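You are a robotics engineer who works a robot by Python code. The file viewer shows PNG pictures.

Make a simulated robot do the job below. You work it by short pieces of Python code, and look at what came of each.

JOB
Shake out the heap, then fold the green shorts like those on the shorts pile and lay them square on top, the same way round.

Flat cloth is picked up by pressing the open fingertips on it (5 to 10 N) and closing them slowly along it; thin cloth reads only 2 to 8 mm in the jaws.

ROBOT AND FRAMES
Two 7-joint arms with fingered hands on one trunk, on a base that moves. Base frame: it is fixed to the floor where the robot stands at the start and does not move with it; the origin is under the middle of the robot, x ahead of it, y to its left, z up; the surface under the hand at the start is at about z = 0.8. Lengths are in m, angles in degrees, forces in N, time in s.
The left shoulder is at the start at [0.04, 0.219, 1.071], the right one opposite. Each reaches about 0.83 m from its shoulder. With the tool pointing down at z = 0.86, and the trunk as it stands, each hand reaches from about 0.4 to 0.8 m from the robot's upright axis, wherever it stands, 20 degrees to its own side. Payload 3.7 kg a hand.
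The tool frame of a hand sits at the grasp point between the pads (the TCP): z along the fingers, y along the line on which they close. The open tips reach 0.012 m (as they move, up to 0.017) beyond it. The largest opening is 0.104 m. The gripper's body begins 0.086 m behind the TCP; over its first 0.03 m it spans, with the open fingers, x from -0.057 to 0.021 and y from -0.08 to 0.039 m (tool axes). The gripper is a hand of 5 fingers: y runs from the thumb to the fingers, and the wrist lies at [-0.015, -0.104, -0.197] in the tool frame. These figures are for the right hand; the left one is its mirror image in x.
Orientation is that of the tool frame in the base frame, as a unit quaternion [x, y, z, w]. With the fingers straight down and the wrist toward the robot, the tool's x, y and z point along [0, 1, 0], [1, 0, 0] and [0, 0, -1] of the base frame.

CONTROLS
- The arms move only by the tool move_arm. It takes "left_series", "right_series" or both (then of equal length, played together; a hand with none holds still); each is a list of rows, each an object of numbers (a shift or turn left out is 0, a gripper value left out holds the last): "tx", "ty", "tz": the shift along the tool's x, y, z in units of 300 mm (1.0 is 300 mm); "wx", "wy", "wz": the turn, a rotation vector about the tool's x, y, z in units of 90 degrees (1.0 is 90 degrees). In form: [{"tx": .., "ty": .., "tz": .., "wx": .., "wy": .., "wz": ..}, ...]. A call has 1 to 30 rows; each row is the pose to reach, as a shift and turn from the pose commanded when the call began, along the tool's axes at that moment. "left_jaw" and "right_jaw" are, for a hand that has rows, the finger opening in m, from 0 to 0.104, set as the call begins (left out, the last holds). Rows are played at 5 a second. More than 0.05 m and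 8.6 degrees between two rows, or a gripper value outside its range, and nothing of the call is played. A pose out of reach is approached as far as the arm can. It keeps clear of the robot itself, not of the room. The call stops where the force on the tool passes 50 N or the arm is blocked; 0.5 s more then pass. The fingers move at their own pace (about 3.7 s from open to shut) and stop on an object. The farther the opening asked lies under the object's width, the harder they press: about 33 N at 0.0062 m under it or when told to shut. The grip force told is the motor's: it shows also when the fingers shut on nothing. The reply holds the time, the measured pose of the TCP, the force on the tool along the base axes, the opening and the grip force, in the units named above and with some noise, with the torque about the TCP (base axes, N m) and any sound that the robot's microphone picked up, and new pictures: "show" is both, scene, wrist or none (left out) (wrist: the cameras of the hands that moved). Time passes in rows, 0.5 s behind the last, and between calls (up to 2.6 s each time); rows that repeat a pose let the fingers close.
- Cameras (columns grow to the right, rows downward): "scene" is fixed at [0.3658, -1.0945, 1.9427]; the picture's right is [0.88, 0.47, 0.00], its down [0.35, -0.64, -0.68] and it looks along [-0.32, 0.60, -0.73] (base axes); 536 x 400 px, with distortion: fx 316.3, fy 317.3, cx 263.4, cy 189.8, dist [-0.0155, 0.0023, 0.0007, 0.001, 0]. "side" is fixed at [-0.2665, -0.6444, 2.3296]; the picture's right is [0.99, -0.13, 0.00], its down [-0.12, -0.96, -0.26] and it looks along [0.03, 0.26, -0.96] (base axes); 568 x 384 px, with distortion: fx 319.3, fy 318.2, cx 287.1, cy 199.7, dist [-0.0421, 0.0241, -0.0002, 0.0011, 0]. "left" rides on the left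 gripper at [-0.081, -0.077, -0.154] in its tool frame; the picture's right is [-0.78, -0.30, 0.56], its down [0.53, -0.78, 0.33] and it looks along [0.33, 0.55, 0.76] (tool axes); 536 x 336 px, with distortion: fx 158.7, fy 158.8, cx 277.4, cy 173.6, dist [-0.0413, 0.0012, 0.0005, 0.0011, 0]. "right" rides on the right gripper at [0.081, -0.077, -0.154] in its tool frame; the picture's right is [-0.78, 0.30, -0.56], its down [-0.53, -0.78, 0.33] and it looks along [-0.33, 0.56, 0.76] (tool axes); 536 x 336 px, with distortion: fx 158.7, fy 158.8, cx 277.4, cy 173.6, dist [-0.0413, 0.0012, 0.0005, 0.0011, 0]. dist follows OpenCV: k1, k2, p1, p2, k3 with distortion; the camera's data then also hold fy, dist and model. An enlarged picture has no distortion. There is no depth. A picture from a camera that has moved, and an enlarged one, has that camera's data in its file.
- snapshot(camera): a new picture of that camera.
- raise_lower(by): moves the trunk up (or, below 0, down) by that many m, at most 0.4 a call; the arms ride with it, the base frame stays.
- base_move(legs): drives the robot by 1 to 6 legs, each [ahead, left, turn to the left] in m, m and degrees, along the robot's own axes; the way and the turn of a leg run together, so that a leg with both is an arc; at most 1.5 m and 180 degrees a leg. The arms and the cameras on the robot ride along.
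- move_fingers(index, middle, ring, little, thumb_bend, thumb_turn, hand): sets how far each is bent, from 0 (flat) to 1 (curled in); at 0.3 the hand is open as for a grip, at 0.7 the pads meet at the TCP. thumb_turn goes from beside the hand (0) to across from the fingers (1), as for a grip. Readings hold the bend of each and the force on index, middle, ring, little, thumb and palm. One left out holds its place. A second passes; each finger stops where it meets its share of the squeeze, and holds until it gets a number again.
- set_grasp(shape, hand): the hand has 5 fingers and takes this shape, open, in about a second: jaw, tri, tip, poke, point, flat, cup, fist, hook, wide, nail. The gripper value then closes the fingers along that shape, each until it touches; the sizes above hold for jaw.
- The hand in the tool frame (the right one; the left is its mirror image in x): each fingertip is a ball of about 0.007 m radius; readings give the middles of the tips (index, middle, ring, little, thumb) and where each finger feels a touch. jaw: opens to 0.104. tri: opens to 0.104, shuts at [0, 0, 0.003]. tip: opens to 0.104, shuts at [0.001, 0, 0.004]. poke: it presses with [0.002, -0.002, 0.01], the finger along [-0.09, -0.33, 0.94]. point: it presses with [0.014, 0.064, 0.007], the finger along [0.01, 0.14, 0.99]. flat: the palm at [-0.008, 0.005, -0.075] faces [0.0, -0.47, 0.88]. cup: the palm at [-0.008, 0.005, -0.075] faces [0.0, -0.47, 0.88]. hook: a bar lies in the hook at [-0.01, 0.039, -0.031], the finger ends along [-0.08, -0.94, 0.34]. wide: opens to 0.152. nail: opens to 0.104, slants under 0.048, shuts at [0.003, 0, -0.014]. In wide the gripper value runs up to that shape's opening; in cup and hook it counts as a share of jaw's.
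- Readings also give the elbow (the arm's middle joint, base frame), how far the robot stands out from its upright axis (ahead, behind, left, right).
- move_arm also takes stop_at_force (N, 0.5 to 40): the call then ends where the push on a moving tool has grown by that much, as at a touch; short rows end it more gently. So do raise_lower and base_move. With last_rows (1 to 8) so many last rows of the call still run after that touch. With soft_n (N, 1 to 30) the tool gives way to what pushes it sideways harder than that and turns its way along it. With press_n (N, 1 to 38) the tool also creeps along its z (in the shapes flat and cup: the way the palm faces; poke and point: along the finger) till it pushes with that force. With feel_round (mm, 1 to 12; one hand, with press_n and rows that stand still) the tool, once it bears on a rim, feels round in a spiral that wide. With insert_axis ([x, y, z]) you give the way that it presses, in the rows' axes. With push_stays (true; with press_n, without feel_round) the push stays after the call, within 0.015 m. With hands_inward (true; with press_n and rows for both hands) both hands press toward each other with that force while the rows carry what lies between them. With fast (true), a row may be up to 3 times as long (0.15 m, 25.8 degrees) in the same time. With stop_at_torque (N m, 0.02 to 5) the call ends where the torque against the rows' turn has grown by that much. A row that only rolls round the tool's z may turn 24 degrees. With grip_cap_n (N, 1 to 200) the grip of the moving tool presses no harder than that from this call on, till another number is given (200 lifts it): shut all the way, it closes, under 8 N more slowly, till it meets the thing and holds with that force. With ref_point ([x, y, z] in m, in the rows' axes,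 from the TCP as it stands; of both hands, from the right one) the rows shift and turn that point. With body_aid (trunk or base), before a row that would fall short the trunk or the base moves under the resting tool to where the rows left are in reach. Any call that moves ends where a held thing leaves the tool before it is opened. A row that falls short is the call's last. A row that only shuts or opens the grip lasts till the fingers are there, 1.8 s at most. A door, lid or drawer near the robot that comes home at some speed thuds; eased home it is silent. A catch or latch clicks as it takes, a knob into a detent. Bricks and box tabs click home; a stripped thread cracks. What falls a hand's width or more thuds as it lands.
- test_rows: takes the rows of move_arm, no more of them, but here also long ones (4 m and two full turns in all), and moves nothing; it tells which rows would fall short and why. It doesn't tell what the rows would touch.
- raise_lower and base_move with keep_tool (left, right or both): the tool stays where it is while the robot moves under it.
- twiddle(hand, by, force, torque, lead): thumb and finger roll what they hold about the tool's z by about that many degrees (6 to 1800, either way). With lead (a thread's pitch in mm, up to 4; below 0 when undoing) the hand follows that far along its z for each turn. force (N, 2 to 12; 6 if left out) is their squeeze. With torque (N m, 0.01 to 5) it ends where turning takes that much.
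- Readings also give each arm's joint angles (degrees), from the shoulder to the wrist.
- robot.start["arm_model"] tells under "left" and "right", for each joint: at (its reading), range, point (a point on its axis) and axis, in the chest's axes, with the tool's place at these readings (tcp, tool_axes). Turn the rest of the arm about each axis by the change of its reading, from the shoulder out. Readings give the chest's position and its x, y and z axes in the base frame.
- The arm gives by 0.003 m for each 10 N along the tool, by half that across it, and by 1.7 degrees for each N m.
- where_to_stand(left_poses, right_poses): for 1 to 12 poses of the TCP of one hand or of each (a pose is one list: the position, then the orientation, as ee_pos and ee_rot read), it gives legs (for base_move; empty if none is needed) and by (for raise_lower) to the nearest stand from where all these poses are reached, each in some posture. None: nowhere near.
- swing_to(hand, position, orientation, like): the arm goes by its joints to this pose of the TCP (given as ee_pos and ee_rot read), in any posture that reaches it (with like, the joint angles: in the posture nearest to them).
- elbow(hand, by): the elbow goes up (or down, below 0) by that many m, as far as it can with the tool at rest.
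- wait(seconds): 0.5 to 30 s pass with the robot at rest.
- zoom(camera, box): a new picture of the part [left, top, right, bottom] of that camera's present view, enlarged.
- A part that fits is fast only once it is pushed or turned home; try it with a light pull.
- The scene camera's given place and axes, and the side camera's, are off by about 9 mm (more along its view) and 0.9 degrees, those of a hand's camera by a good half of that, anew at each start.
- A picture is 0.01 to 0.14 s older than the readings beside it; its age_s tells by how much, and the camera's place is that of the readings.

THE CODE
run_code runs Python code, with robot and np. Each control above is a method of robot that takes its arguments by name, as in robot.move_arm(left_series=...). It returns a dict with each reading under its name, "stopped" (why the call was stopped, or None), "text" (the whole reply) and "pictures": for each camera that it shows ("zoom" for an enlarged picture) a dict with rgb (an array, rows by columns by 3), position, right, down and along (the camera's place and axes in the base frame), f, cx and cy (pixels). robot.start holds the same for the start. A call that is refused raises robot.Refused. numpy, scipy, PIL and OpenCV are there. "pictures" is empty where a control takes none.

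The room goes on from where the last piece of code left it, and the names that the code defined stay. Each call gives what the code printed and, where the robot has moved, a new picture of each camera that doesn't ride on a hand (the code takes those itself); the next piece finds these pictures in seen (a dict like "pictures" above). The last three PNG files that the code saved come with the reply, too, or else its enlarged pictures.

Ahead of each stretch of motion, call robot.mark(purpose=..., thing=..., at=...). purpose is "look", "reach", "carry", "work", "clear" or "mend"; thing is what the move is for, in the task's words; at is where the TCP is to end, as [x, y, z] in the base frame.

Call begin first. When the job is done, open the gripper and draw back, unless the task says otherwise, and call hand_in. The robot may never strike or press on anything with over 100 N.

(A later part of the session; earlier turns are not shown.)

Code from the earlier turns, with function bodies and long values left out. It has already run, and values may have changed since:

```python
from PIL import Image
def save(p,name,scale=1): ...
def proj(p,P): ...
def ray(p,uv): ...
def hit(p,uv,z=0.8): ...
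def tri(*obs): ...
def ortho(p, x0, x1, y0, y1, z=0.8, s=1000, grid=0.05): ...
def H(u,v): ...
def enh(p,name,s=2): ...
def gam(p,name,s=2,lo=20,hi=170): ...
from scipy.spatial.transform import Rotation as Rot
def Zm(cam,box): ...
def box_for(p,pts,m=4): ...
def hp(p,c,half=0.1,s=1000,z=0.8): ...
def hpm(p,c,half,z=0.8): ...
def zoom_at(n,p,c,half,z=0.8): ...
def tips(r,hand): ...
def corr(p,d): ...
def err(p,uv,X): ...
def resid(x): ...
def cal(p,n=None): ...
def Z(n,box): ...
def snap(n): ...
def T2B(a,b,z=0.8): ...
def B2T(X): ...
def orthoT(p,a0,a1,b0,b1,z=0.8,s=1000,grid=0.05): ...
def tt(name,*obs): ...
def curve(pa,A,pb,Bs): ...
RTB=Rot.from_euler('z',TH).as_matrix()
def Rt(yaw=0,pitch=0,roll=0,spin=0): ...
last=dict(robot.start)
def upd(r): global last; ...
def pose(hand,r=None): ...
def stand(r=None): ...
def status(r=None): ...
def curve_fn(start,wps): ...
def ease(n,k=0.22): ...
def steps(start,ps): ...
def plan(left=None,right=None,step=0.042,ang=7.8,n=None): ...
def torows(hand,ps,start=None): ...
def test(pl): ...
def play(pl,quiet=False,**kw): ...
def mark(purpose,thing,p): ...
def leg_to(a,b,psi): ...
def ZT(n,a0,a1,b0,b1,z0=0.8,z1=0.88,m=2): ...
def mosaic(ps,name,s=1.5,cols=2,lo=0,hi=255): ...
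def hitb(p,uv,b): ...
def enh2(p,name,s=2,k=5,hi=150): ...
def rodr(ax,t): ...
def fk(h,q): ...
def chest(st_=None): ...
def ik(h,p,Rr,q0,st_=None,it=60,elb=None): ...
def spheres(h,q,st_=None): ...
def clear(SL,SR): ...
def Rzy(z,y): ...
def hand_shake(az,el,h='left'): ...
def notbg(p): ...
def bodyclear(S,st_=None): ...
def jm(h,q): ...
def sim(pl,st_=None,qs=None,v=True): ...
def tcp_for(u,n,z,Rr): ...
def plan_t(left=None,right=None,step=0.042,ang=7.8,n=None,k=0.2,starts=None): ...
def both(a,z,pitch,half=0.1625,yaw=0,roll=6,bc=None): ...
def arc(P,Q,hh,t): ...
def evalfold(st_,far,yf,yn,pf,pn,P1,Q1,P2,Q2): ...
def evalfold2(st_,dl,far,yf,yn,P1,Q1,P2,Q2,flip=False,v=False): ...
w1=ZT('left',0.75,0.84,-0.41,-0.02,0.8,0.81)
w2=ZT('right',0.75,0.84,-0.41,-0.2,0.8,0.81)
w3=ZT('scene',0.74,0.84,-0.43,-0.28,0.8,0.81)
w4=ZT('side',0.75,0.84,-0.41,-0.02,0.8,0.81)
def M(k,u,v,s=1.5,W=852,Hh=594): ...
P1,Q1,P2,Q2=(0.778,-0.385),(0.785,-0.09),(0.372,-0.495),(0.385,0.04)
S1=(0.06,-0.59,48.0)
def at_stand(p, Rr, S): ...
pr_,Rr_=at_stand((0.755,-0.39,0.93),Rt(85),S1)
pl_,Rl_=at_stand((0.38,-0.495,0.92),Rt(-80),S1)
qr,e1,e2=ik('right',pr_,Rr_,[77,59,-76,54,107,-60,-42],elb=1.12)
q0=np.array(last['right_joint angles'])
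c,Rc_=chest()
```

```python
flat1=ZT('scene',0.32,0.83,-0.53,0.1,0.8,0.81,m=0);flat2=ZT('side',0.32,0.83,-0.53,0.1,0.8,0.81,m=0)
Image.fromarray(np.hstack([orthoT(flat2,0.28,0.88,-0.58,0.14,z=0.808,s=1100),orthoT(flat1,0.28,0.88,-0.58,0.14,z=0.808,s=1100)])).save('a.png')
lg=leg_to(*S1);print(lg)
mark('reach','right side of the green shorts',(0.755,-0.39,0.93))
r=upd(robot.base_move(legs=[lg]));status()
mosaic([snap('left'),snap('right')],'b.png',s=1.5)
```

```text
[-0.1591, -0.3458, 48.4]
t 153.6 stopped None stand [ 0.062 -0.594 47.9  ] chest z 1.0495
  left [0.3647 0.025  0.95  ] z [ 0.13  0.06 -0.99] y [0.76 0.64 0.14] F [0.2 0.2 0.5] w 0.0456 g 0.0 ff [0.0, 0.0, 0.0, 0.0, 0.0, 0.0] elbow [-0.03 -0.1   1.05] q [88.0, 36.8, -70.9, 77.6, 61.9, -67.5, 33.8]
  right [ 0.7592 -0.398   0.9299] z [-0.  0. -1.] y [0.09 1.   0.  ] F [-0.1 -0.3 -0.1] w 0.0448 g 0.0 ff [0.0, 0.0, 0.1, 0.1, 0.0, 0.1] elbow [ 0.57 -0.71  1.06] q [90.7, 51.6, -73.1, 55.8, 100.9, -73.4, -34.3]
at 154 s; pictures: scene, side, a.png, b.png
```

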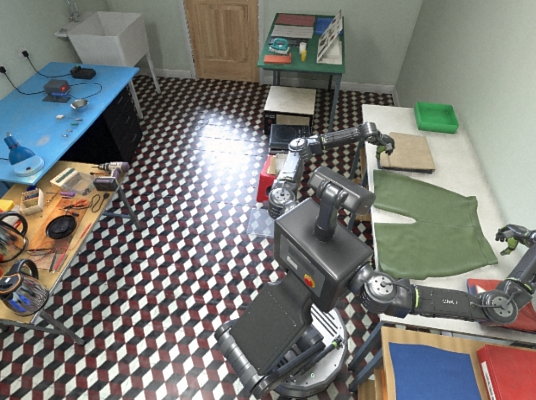

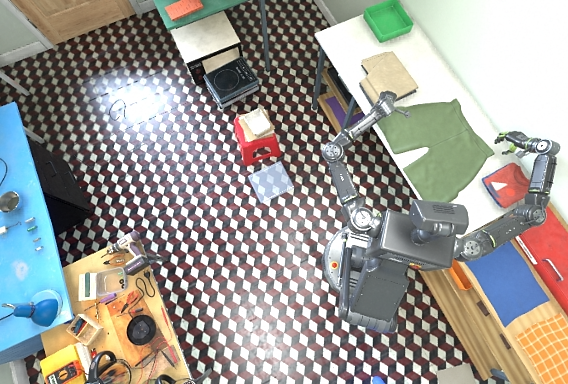

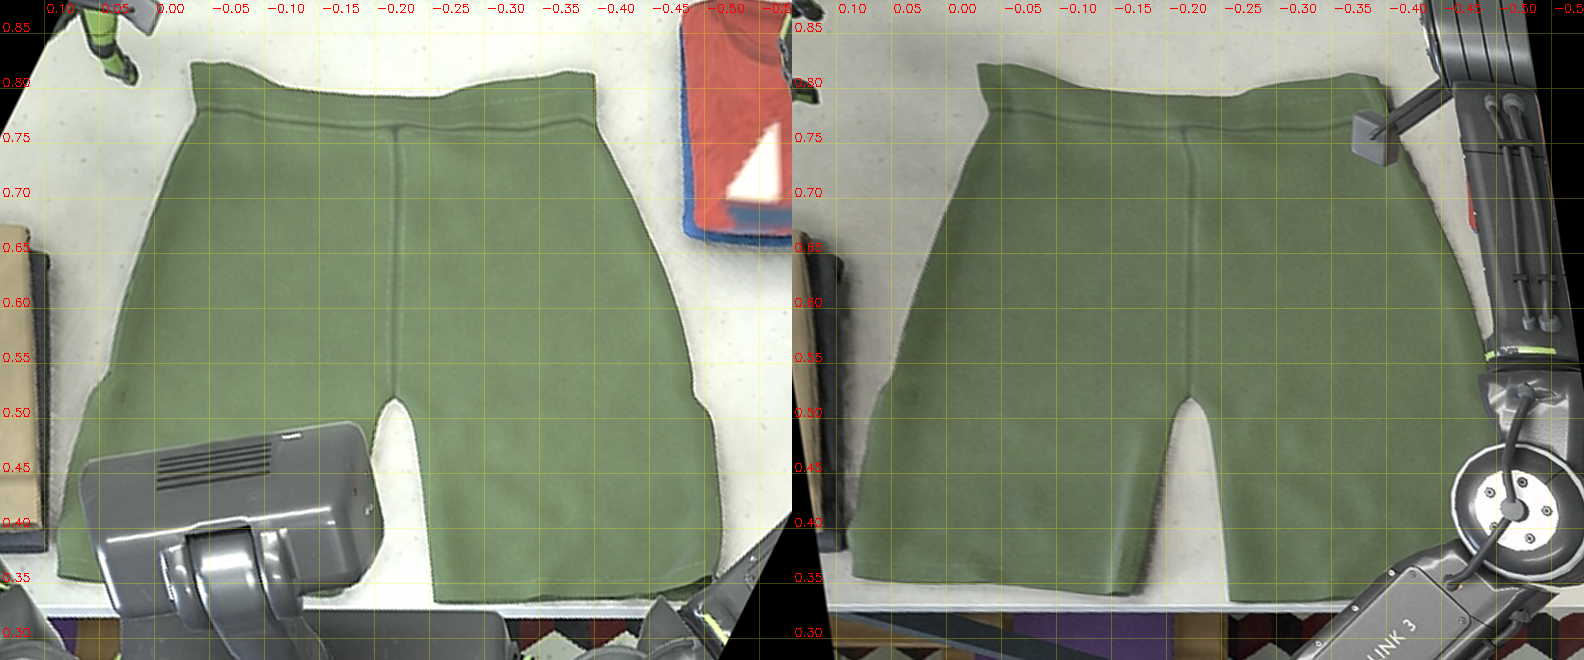

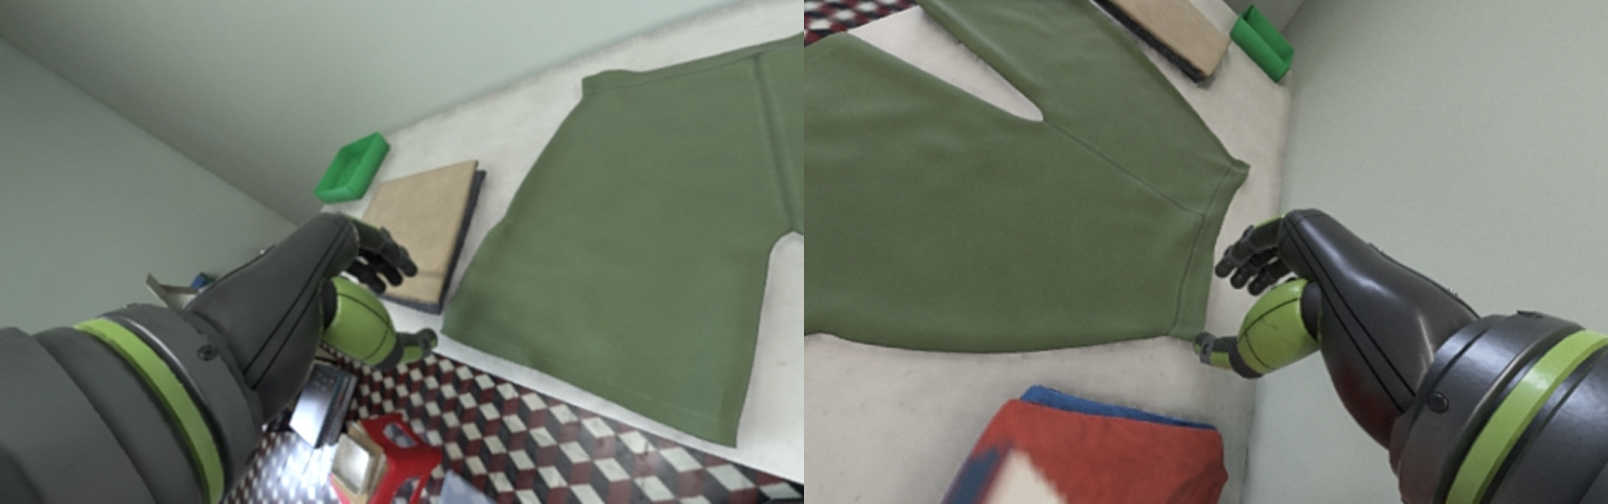

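```python
e1=ZT('scene',0.32,0.45,-0.53,-0.42,0.8,0.82);e2=ZT('side',0.32,0.45,-0.53,-0.42,0.8,0.82);e3=ZT('right',0.74,0.82,-0.42,-0.34,0.8,0.83);e4=ZT('left',0.38,0.68,0.08,0.2,0.8,0.83)
mosaic([enh2(x,None,s=1,k=2,hi=180) for x in(e1,e2,e3,e4)],'a.png',s=1.5)
flat1=ZT('scene',0.32,0.83,-0.53,0.1,0.8,0.81,m=0);flat2=ZT('side',0.32,0.83,-0.53,0.1,0.8,0.81,m=0)
Image.fromarray(np.hstack([orthoT(flat2,0.28,0.88,-0.58,0.14,z=0.808,s=1100),orthoT(flat1,0.28,0.88,-0.58,0.14,z=0.808,s=1100)])).save('b.png')
pile1=ZT('scene',0.37,0.68,0.08,0.41,0.8,0.83);pile2=ZT('side',0.37,0.68,0.08,0.41,0.8,0.83)
mosaic([enh2(x,None,s=1,k=1,hi=210) for x in(pile1,pile2)],'c.png',s=1.5)
```

```text
at 154 s; pictures: a.png, b.png, c.png
```

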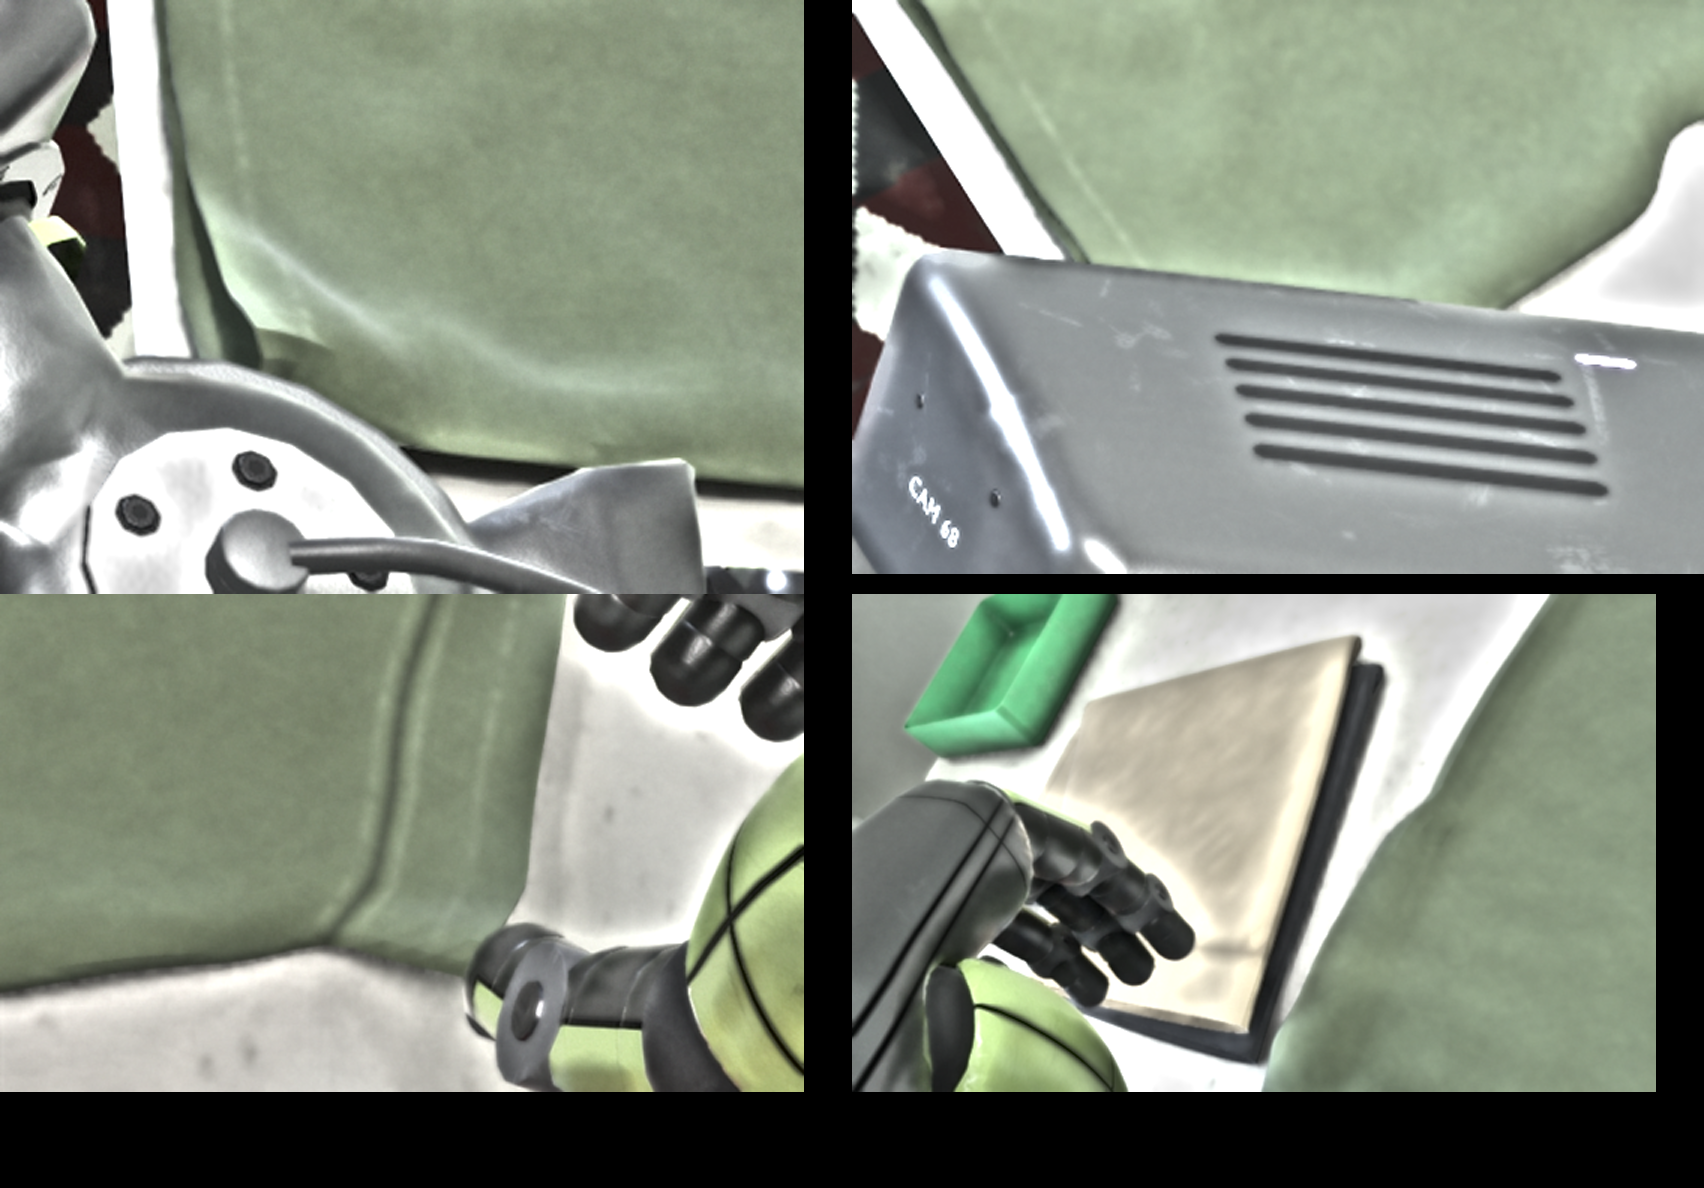

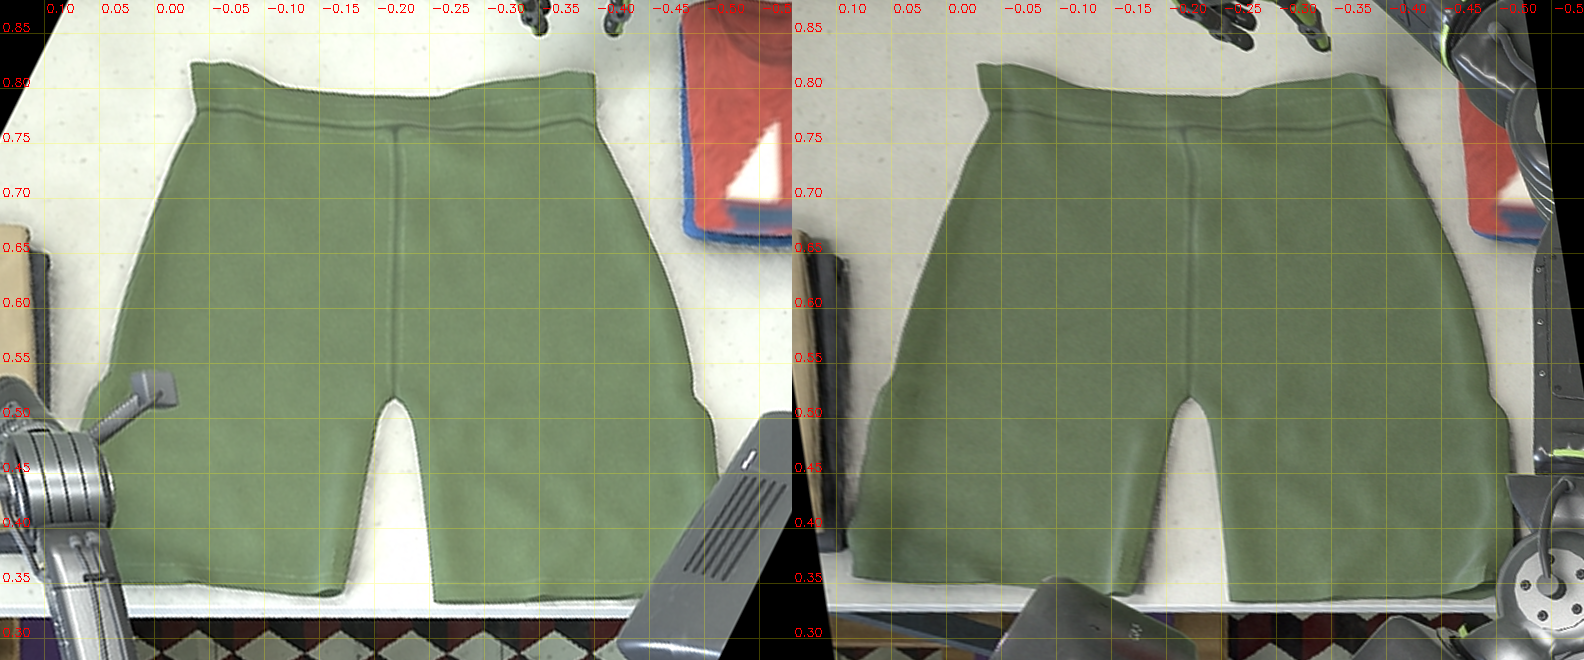

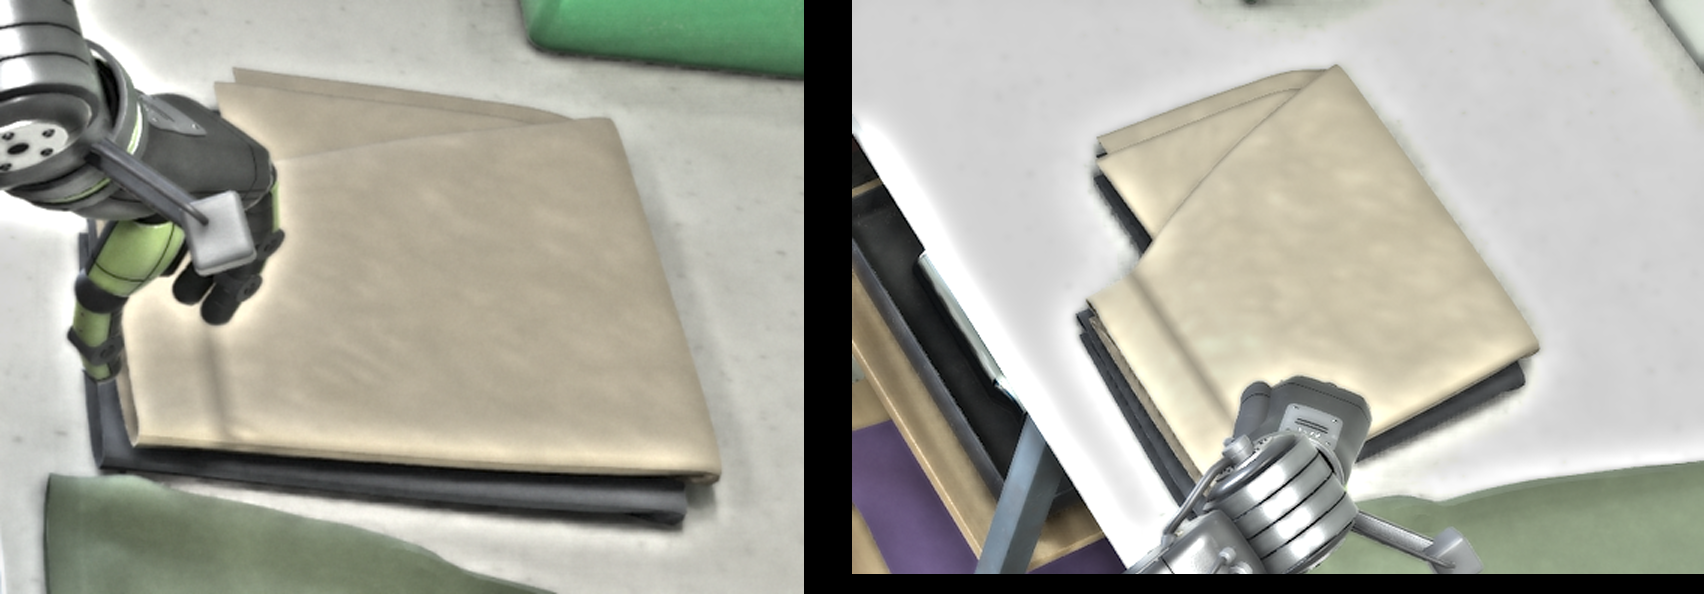

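```python
print(last['right_fingertips'],last['left_fingertips'])
GF=np.array([0.776,-0.386,0.830]);GN=np.array([0.379,-0.496,0.830]);RF=Rt(86);RN=Rt(-85)
Lw=[(0.45,(0.41,-0.27,0.94),Rt(-22,4)),(0.82,GN+[0.003,0.008,0.055],Rt(-80)),(1,GN,RN)]
Rw=[(0.82,GF+[0,0,0.04],RF),(1,GF,RF)]
pl=plan_t(left=Lw,right=Rw,step=0.042,ang=7.8)
t=test(pl);q=sim(pl,v=False);print(len(pl['left']),q)
if 'every row' in t['text']:
    mark('reach','right side of the green shorts',GN)
    r=play(pl,left_jaw=0.05,right_jaw=0.05)
    print(tips(last,'left')@RTB,tips(last,'right')@RTB)
    a=Z('left',[200,130,380,260]);b=Z('right',[180,130,360,260]);c=ZT('scene',0.73,0.83,-0.44,-0.33,0.8,0.85);d=ZT('side',0.73,0.83,-0.44,-0.33,0.8,0.85)
    mosaic([enh2(x,None,s=1,k=1.5,hi=190) for x in(a,b,c,d)],'a.png',s=1.5)
```

```text
[[0.0066, 0.0304, 0.004], [-0.0109, 0.0289, 0.0043], [-0.0288, 0.0297, -0.0002], [-0.0426, 0.0319, -0.0121], [0.0002, -0.0311, 0.0032]] [[-0.0064, 0.0296, 0.0035], [0.011, 0.0298, 0.004], [0.0277, 0.0306, 0.0001], [0.0433, 0.0316, -0.0126], [-0.0005, -0.0311, 0.0021]]
every row is in reach
left fingertips at the last pose, as now bent (base frame): [[0.526, -0.375, 0.826], [0.541, -0.368, 0.826], [0.557, -0.361, 0.83], [0.571, -0.356, 0.842], [0.506, -0.316, 0.827]]
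right fingertips at the last pose, as now bent (base frame): [[0.845, -0.084, 0.826], [0.862, -0.081, 0.826], [0.878, -0.076, 0.83], [0.892, -0.07, 0.842], [0.867, -0.142, 0.827]]
24 {'left': array([ 77.90794498,  -1.9790996 , -81.52976227,  89.88837347,
       103.41266033, -71.53814725, -45.14258852]), 'right': array([ 74.85639536,  44.73494818, -58.32911337,  45.91853161,
        92.68010731, -69.56019184, -44.32711237])}
rows 24
t 159.5 stopped None stand [ 0.062 -0.594 47.9  ] chest z 1.0492
  left [ 0.3789 -0.4948  0.8297] z [ 0.  0. -1.] y [ 0.09 -1.    0.  ] F [0.  0.1 0.4] w 0.0488 g 0.0 ff [0.1, 0.0, 0.1, 0.0, 0.0, 0.0] elbow [ 0.16 -0.21  1.  ] q [80.2, -1.5, -83.6, 90.6, 105.5, -69.3, -45.1]
  right [ 0.7757 -0.385   0.8302] z [-0.01  0.   -1.  ] y [0.07 1.   0.  ] F [-0.1 -0.1 -0.1] w 0.0484 g 0.1 ff [0.0, 0.0, 0.1, 0.0, 0.0, 0.0] elbow [ 0.57 -0.69  1.02] q [79.9, 47.0, -71.1, 47.1, 102.1, -65.6, -44.0]
["left joints allow a turn about the tool's z of: [60.0, -140.0]", "right joints allow a turn about the tool's z of: [140.0, -10.0]"]
[[ 0.37572731 -0.52724825  0.8259    ]
 [ 0.39249587 -0.52614578  0.8262    ]
 [ 0.40957349 -0.52401158  0.8303    ]
 [ 0.42534339 -0.52520752  0.8418    ]
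 [ 0.37603039 -0.46346614  0.8262    ]] [[ 0.77108026 -0.35250031  0.82572797]
 [ 0.78917314 -0.35328734  0.82622641]
 [ 0.80658518 -0.35543807  0.82982434]
 [ 0.82119941 -0.35390426  0.84184939]
 [ 0.77262684 -0.4168769   0.82731624]]
at 159 s; pictures: scene, side, a.png
```

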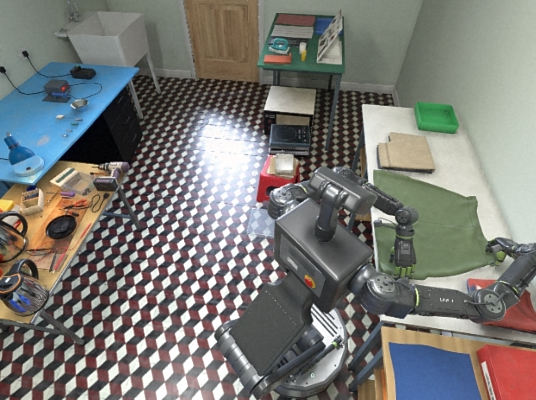

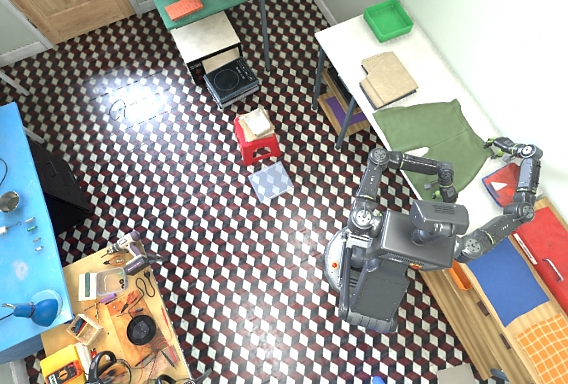

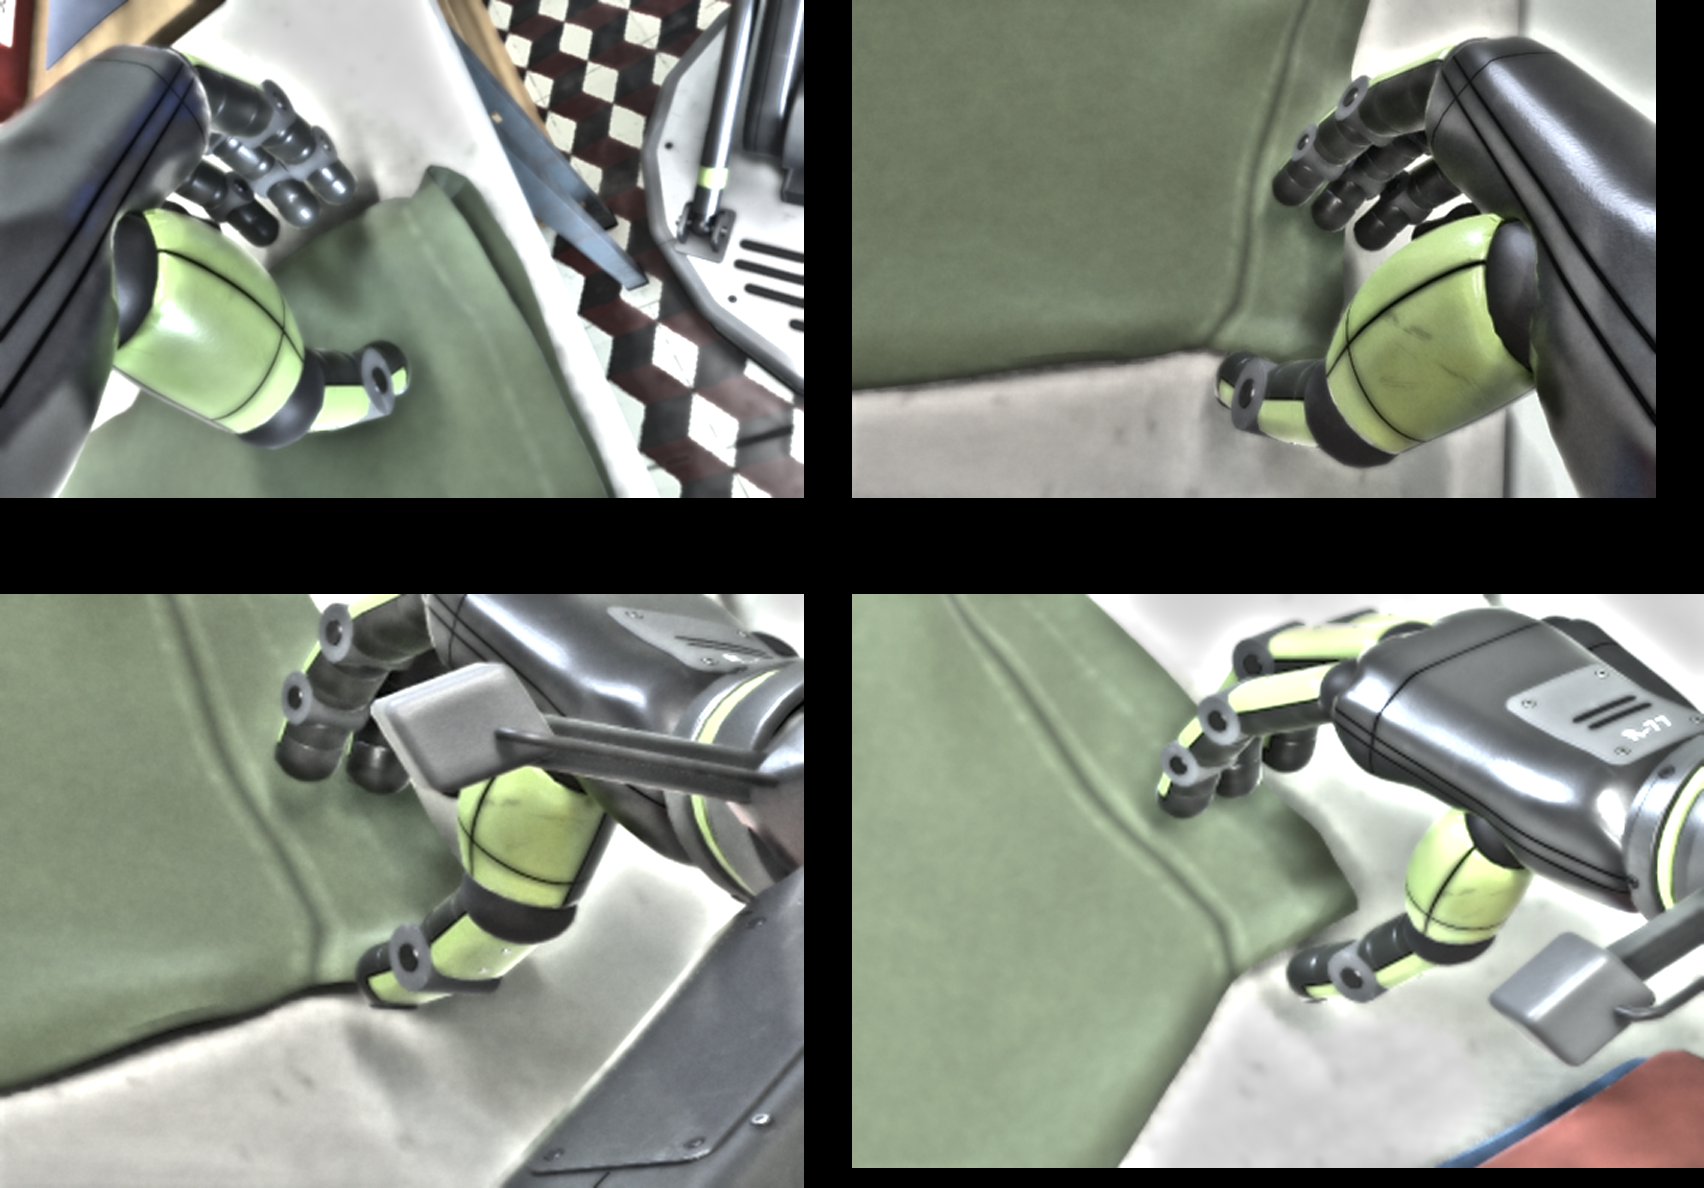

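```python
GF=np.array([0.776,-0.386,0.818]);GN=np.array([0.379,-0.495,0.818])
pl={'left':[(GN+[0,0,0.005],RN)]+[(GN,RN)]*6,'right':[(GF+[0,0,0.005],RF)]+[(GF,RF)]*6}
mark('reach','right side of the green shorts',GN-[0,0,0.005])
r=play(pl,press_n=6)
a=Z('left',[200,130,380,260]);b=Z('right',[180,130,360,260]);c=ZT('scene',0.73,0.83,-0.44,-0.33,0.8,0.85);d=ZT('side',0.73,0.83,-0.44,-0.33,0.8,0.85)
mosaic([enh2(x,None,s=1,k=1.5,hi=190) for x in(a,b,c,d)],'a.png',s=1.5)
```

```text
rows 7
t 161.4 stopped None stand [ 0.062 -0.594 47.9  ] chest z 1.0493
  left [ 0.3785 -0.4957  0.8124] z [ 0.  0. -1.] y [ 0.09 -1.   -0.  ] F [-0.3 -0.4  7.4] w 0.0496 g 0.0 ff [0.1, 0.0, 0.0, 0.0, 0.0, 0.0] elbow [ 0.15 -0.21  0.99] q [78.4, -1.6, -84.9, 90.1, 103.9, -68.3, -46.1]
  right [ 0.7757 -0.3861  0.8104] z [ 0.01  0.   -1.  ] y [0.07 1.   0.01] F [-0.  -0.6  6.5] w 0.0482 g 0.0 ff [0.0, 0.0, 0.0, 0.2, 0.0, 0.0] elbow [ 0.56 -0.69  1.01] q [77.3, 46.9, -70.4, 47.1, 101.9, -63.2, -45.4]
["left joints allow a turn about the tool's z of: [60.0, -150.0]", "right joints allow a turn about the tool's z of: [140.0, -10.0]"]
at 161 s; pictures: scene, side, a.png
```

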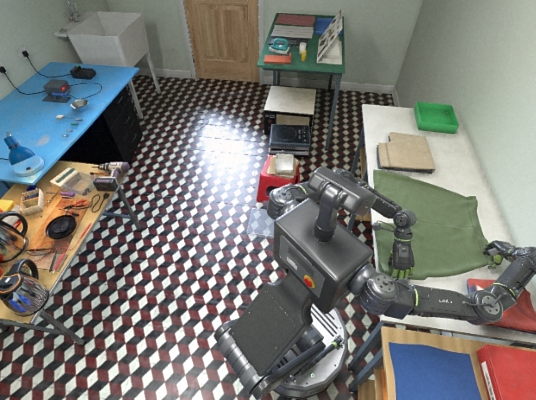

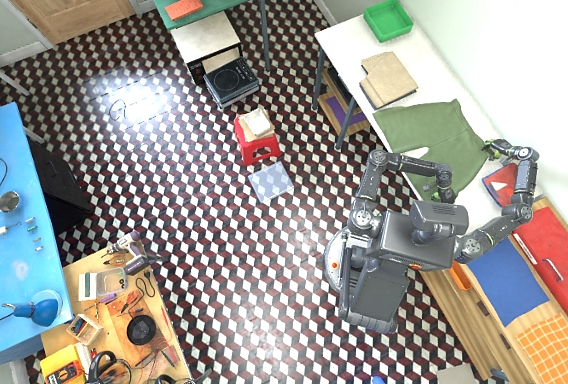

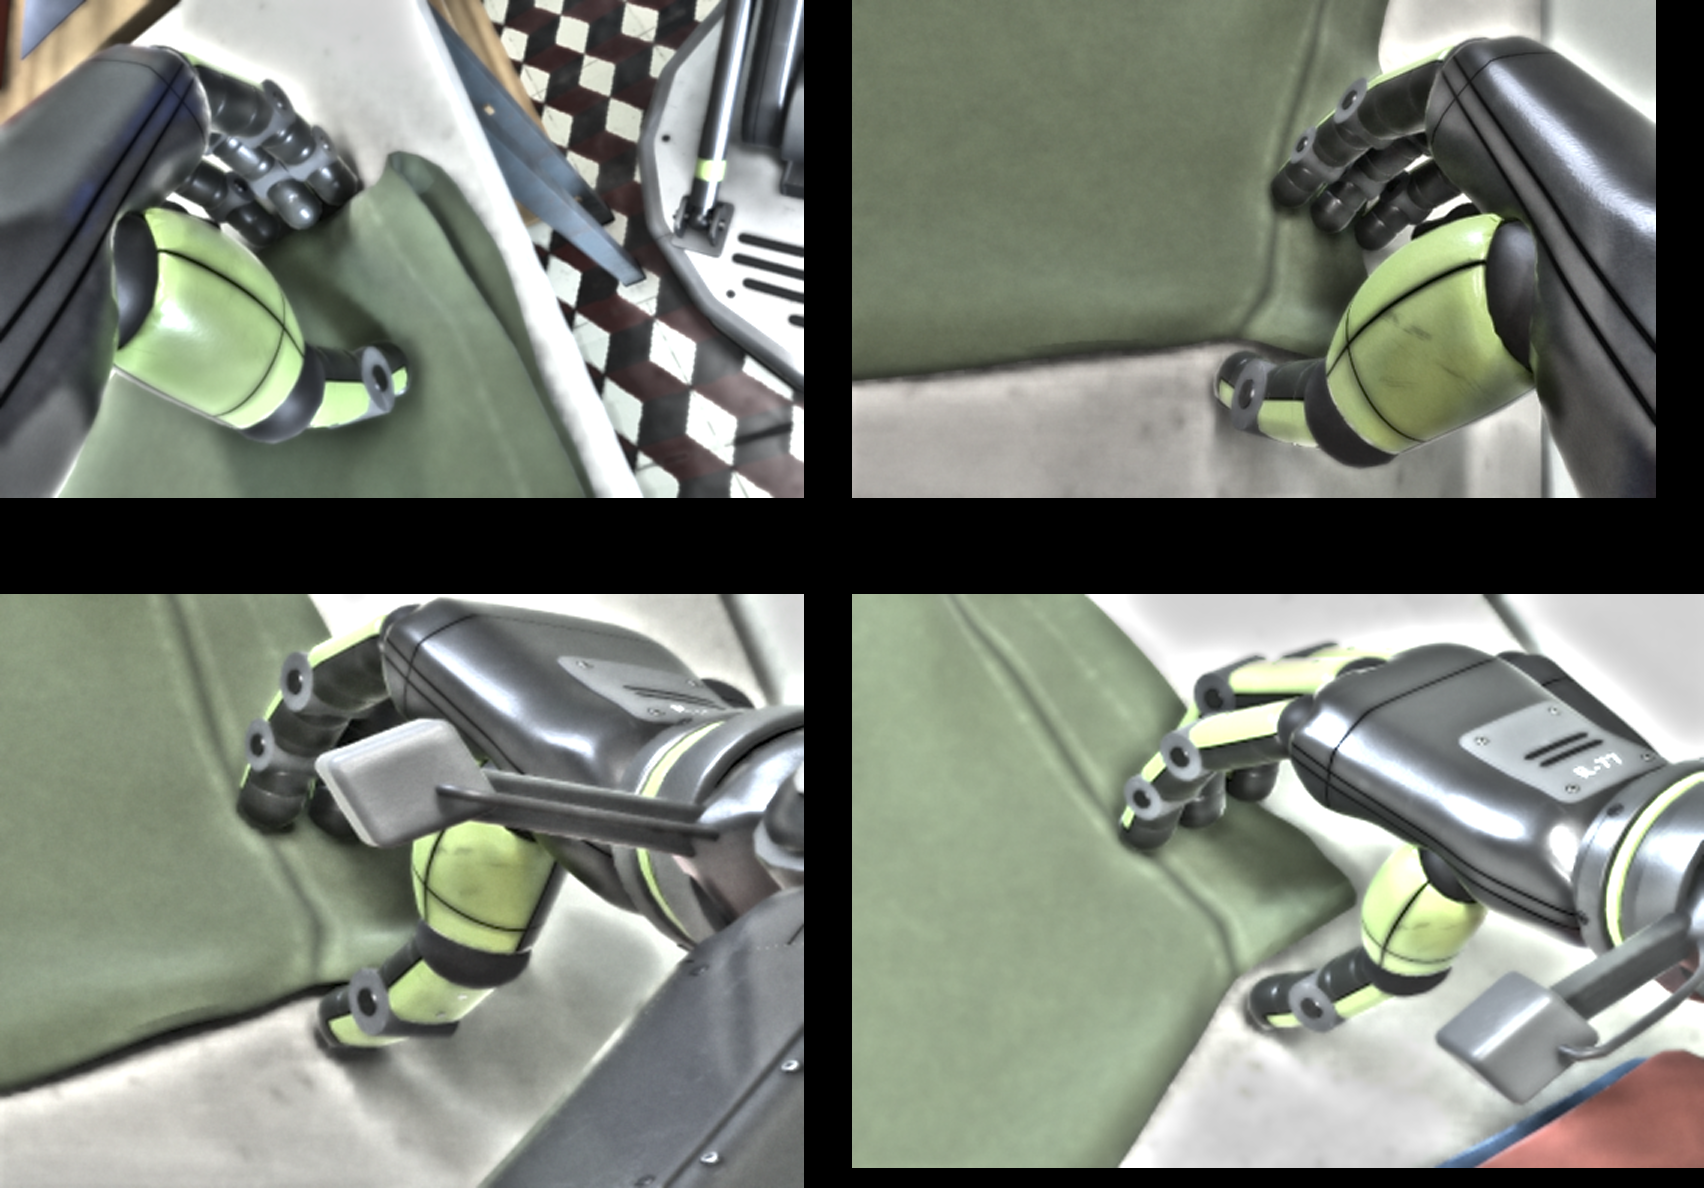

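```python
pL,RLc=pose('left');pRc,RRc=pose('right')
sh=[0.012*min(1,(k+1)/8) for k in range(11)]
pl={'left':[(pL+[0,s,0],RLc) for s in sh],'right':[(pRc+[0,s,0],RRc) for s in sh]}
mark('reach','right side of the green shorts',pl['left'][-1][0])
r=play(pl,press_n=6,left_jaw=0.0,right_jaw=0.0)
a=Z('left',[200,130,380,260]);b=Z('right',[180,130,360,260]);c=ZT('scene',0.73,0.83,-0.44,-0.33,0.8,0.85);d=ZT('side',0.73,0.83,-0.44,-0.33,0.8,0.85)
mosaic([enh2(x,None,s=1,k=1.5,hi=190) for x in(a,b,c,d)],'a.png',s=1.5)
```

```text
rows 11
t 164.1 stopped None stand [ 0.062 -0.595 47.9  ] chest z 1.0493
  left [ 0.3794 -0.4828  0.813 ] z [ 0. -0. -1.] y [ 0.09 -1.    0.  ] F [1.7 0.8 4.9] w 0.0 g 32.7 ff [0.0, 0.1, 0.0, 0.1, 0.0, 0.0] elbow [ 0.15 -0.2   0.99] q [78.2, -0.2, -84.3, 89.8, 104.5, -69.1, -47.7]
  right [ 0.7749 -0.3732  0.8116] z [ 0. -0. -1.] y [ 0.07  1.   -0.  ] F [-1.6 -0.3  6.4] w 0.0 g 32.3 ff [0.0, 0.1, 0.0, 0.0, 0.1, 0.0] elbow [ 0.56 -0.68  1.01] q [78.2, 44.3, -70.4, 44.3, 101.2, -63.8, -45.6]
["left joints allow a turn about the tool's z of: [60.0, -150.0]", "right joints allow a turn about the tool's z of: [140.0, -10.0]"]
at 164 s; pictures: scene, side, a.png
```

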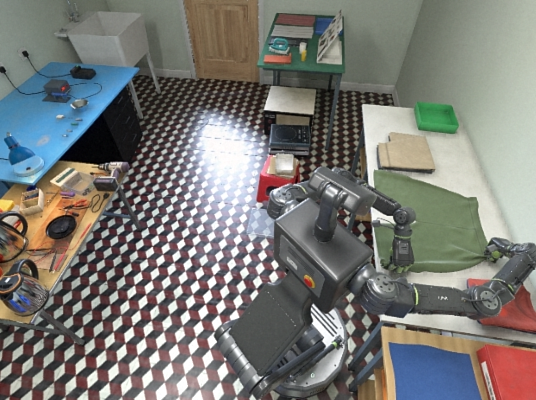

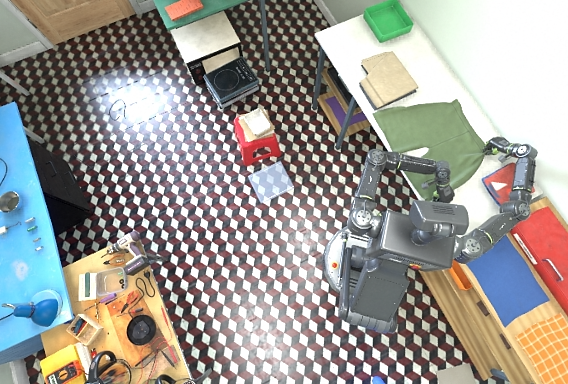

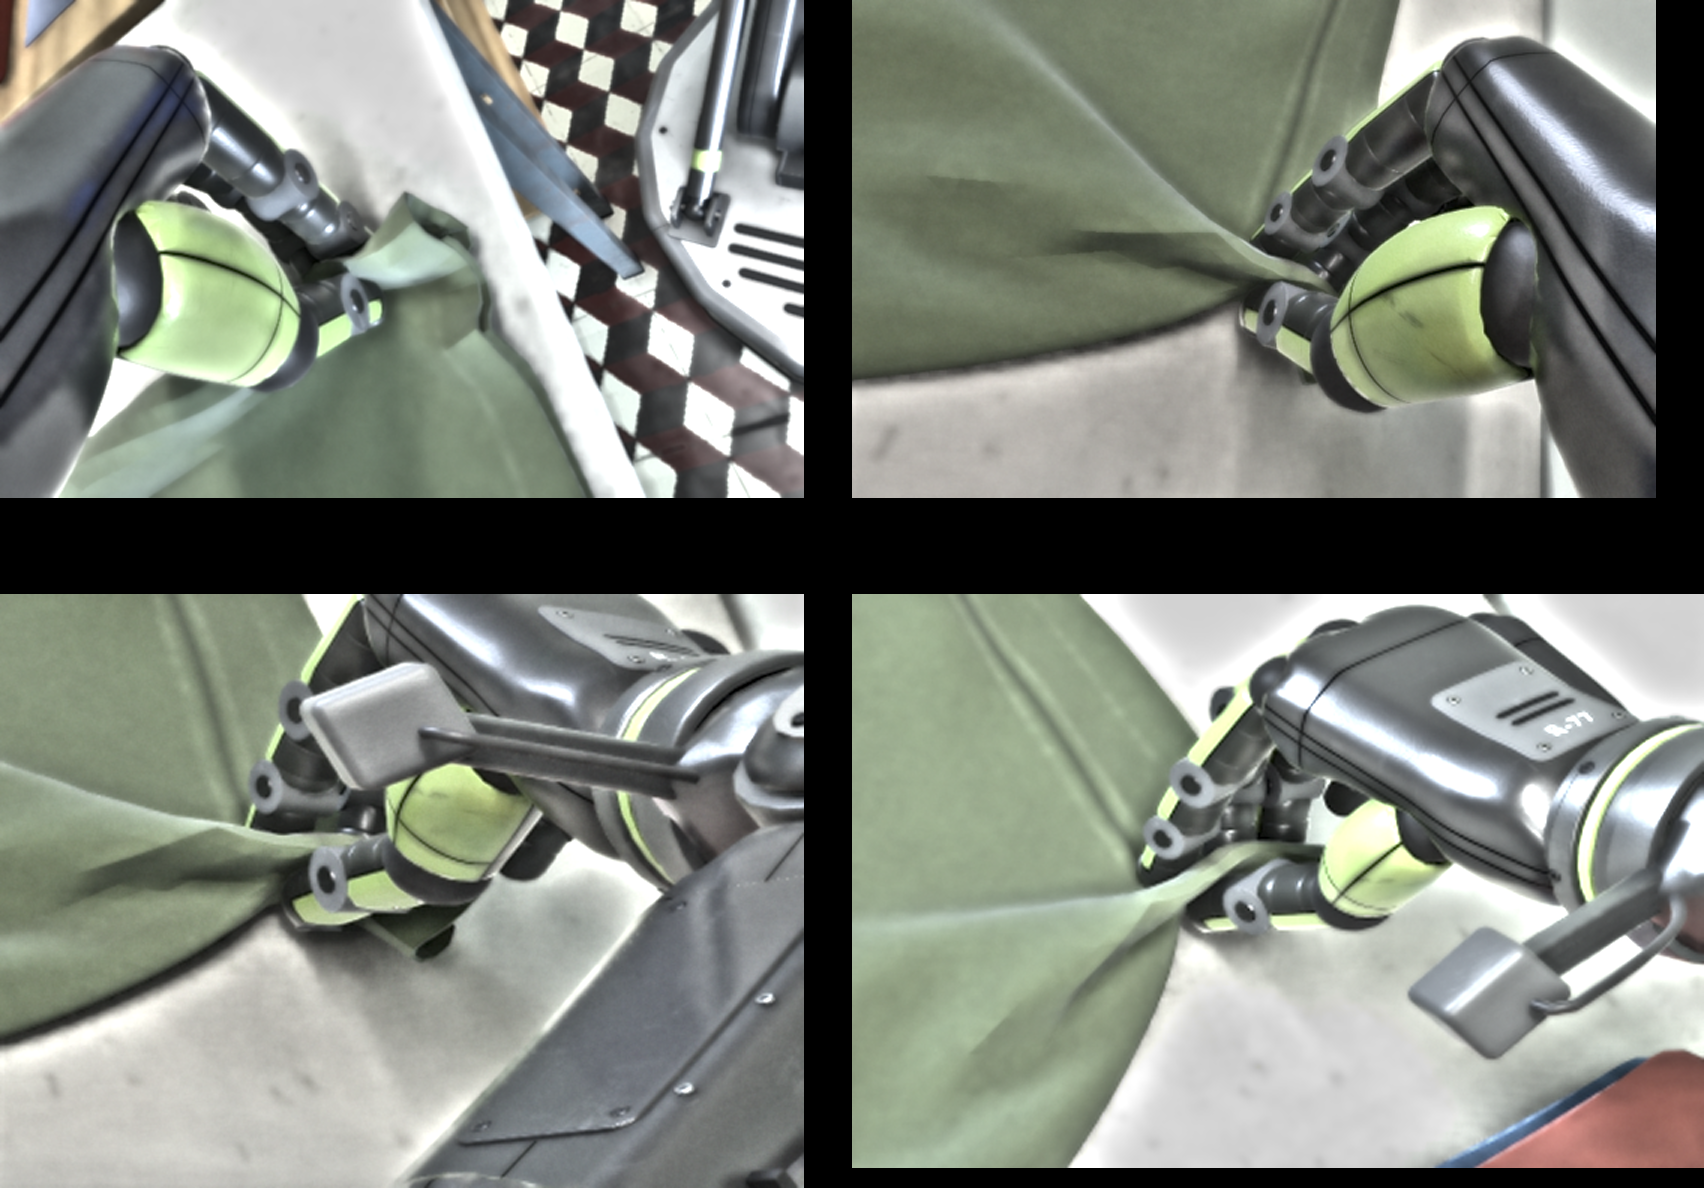

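```python
Lw=[(0.12,(0.381,-0.479,0.838),RN),(0.45,(0.384,-0.442,0.905),RN),(1,(0.387,-0.335,0.99),Rt(-80))]
Rw=[(0.12,(0.774,-0.370,0.826),RF),(0.45,(0.775,-0.353,0.853),RF),(1,(0.777,-0.327,0.885),Rt(84))]
pl=plan_t(left=Lw,right=Rw,step=0.028)
print([round(float(np.linalg.norm(a[0]-b[0])),3) for a,b in zip(pl['left'],pl['right'])])
t=test(pl)
if 'every row' in t['text']:
    mark('work','fold the green shorts lengthwise',Lw[-1][1])
    r=play(pl)
    c=ZT('scene',0.32,0.83,-0.45,0.1,0.8,0.98,m=0);d=ZT('side',0.32,0.83,-0.45,0.1,0.8,0.98,m=0)
    mosaic([c,d,snap('left'),snap('right')],'a.png',s=1.5)
```

```text
[0.41, 0.408, 0.407, 0.405, 0.404, 0.403, 0.403, 0.402, 0.402, 0.403, 0.404]
every row is in reach
left fingertips at the last pose, as now bent (base frame): [[0.472, -0.197, 0.983], [0.486, -0.189, 0.983], [0.5, -0.178, 0.987], [0.513, -0.172, 0.999], [0.47, -0.181, 0.984]]
right fingertips at the last pose, as now bent (base frame): [[0.835, -0.053, 0.877], [0.855, -0.05, 0.878], [0.869, -0.05, 0.881], [0.884, -0.046, 0.894], [0.845, -0.067, 0.878]]
rows 11
t 166.8 stopped None stand [ 0.062 -0.594 47.9  ] chest z 1.0484
  left [ 0.3875 -0.3353  0.9871] z [-0. -0. -1.] y [ 0.17 -0.99  0.  ] F [ 0.5  0.  -0.3] w 0.0 g 33.3 ff [0.1, 0.0, 0.1, 0.0, 0.1, 0.0] elbow [ 0.12 -0.17  1.08] q [94.4, 8.2, -69.6, 73.5, 120.6, -92.0, -55.8]
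  right [ 0.7778 -0.3274  0.8807] z [ 0. -0. -1.] y [ 0.11  0.99 -0.  ] F [-1.  -0.3 -0.3] w 0.0 g 33.1 ff [0.0, 0.0, 0.0, 0.1, 0.0, 0.1] elbow [ 0.55 -0.62  1.05] q [87.9, 34.6, -70.3, 31.9, 97.4, -69.9, -42.9]
["left joints allow a turn about the tool's z of: [50.0, -210.0]", "right joints allow a turn about the tool's z of: [110.0, 0.0]"]
at 168 s; pictures: scene, side, a.png
```

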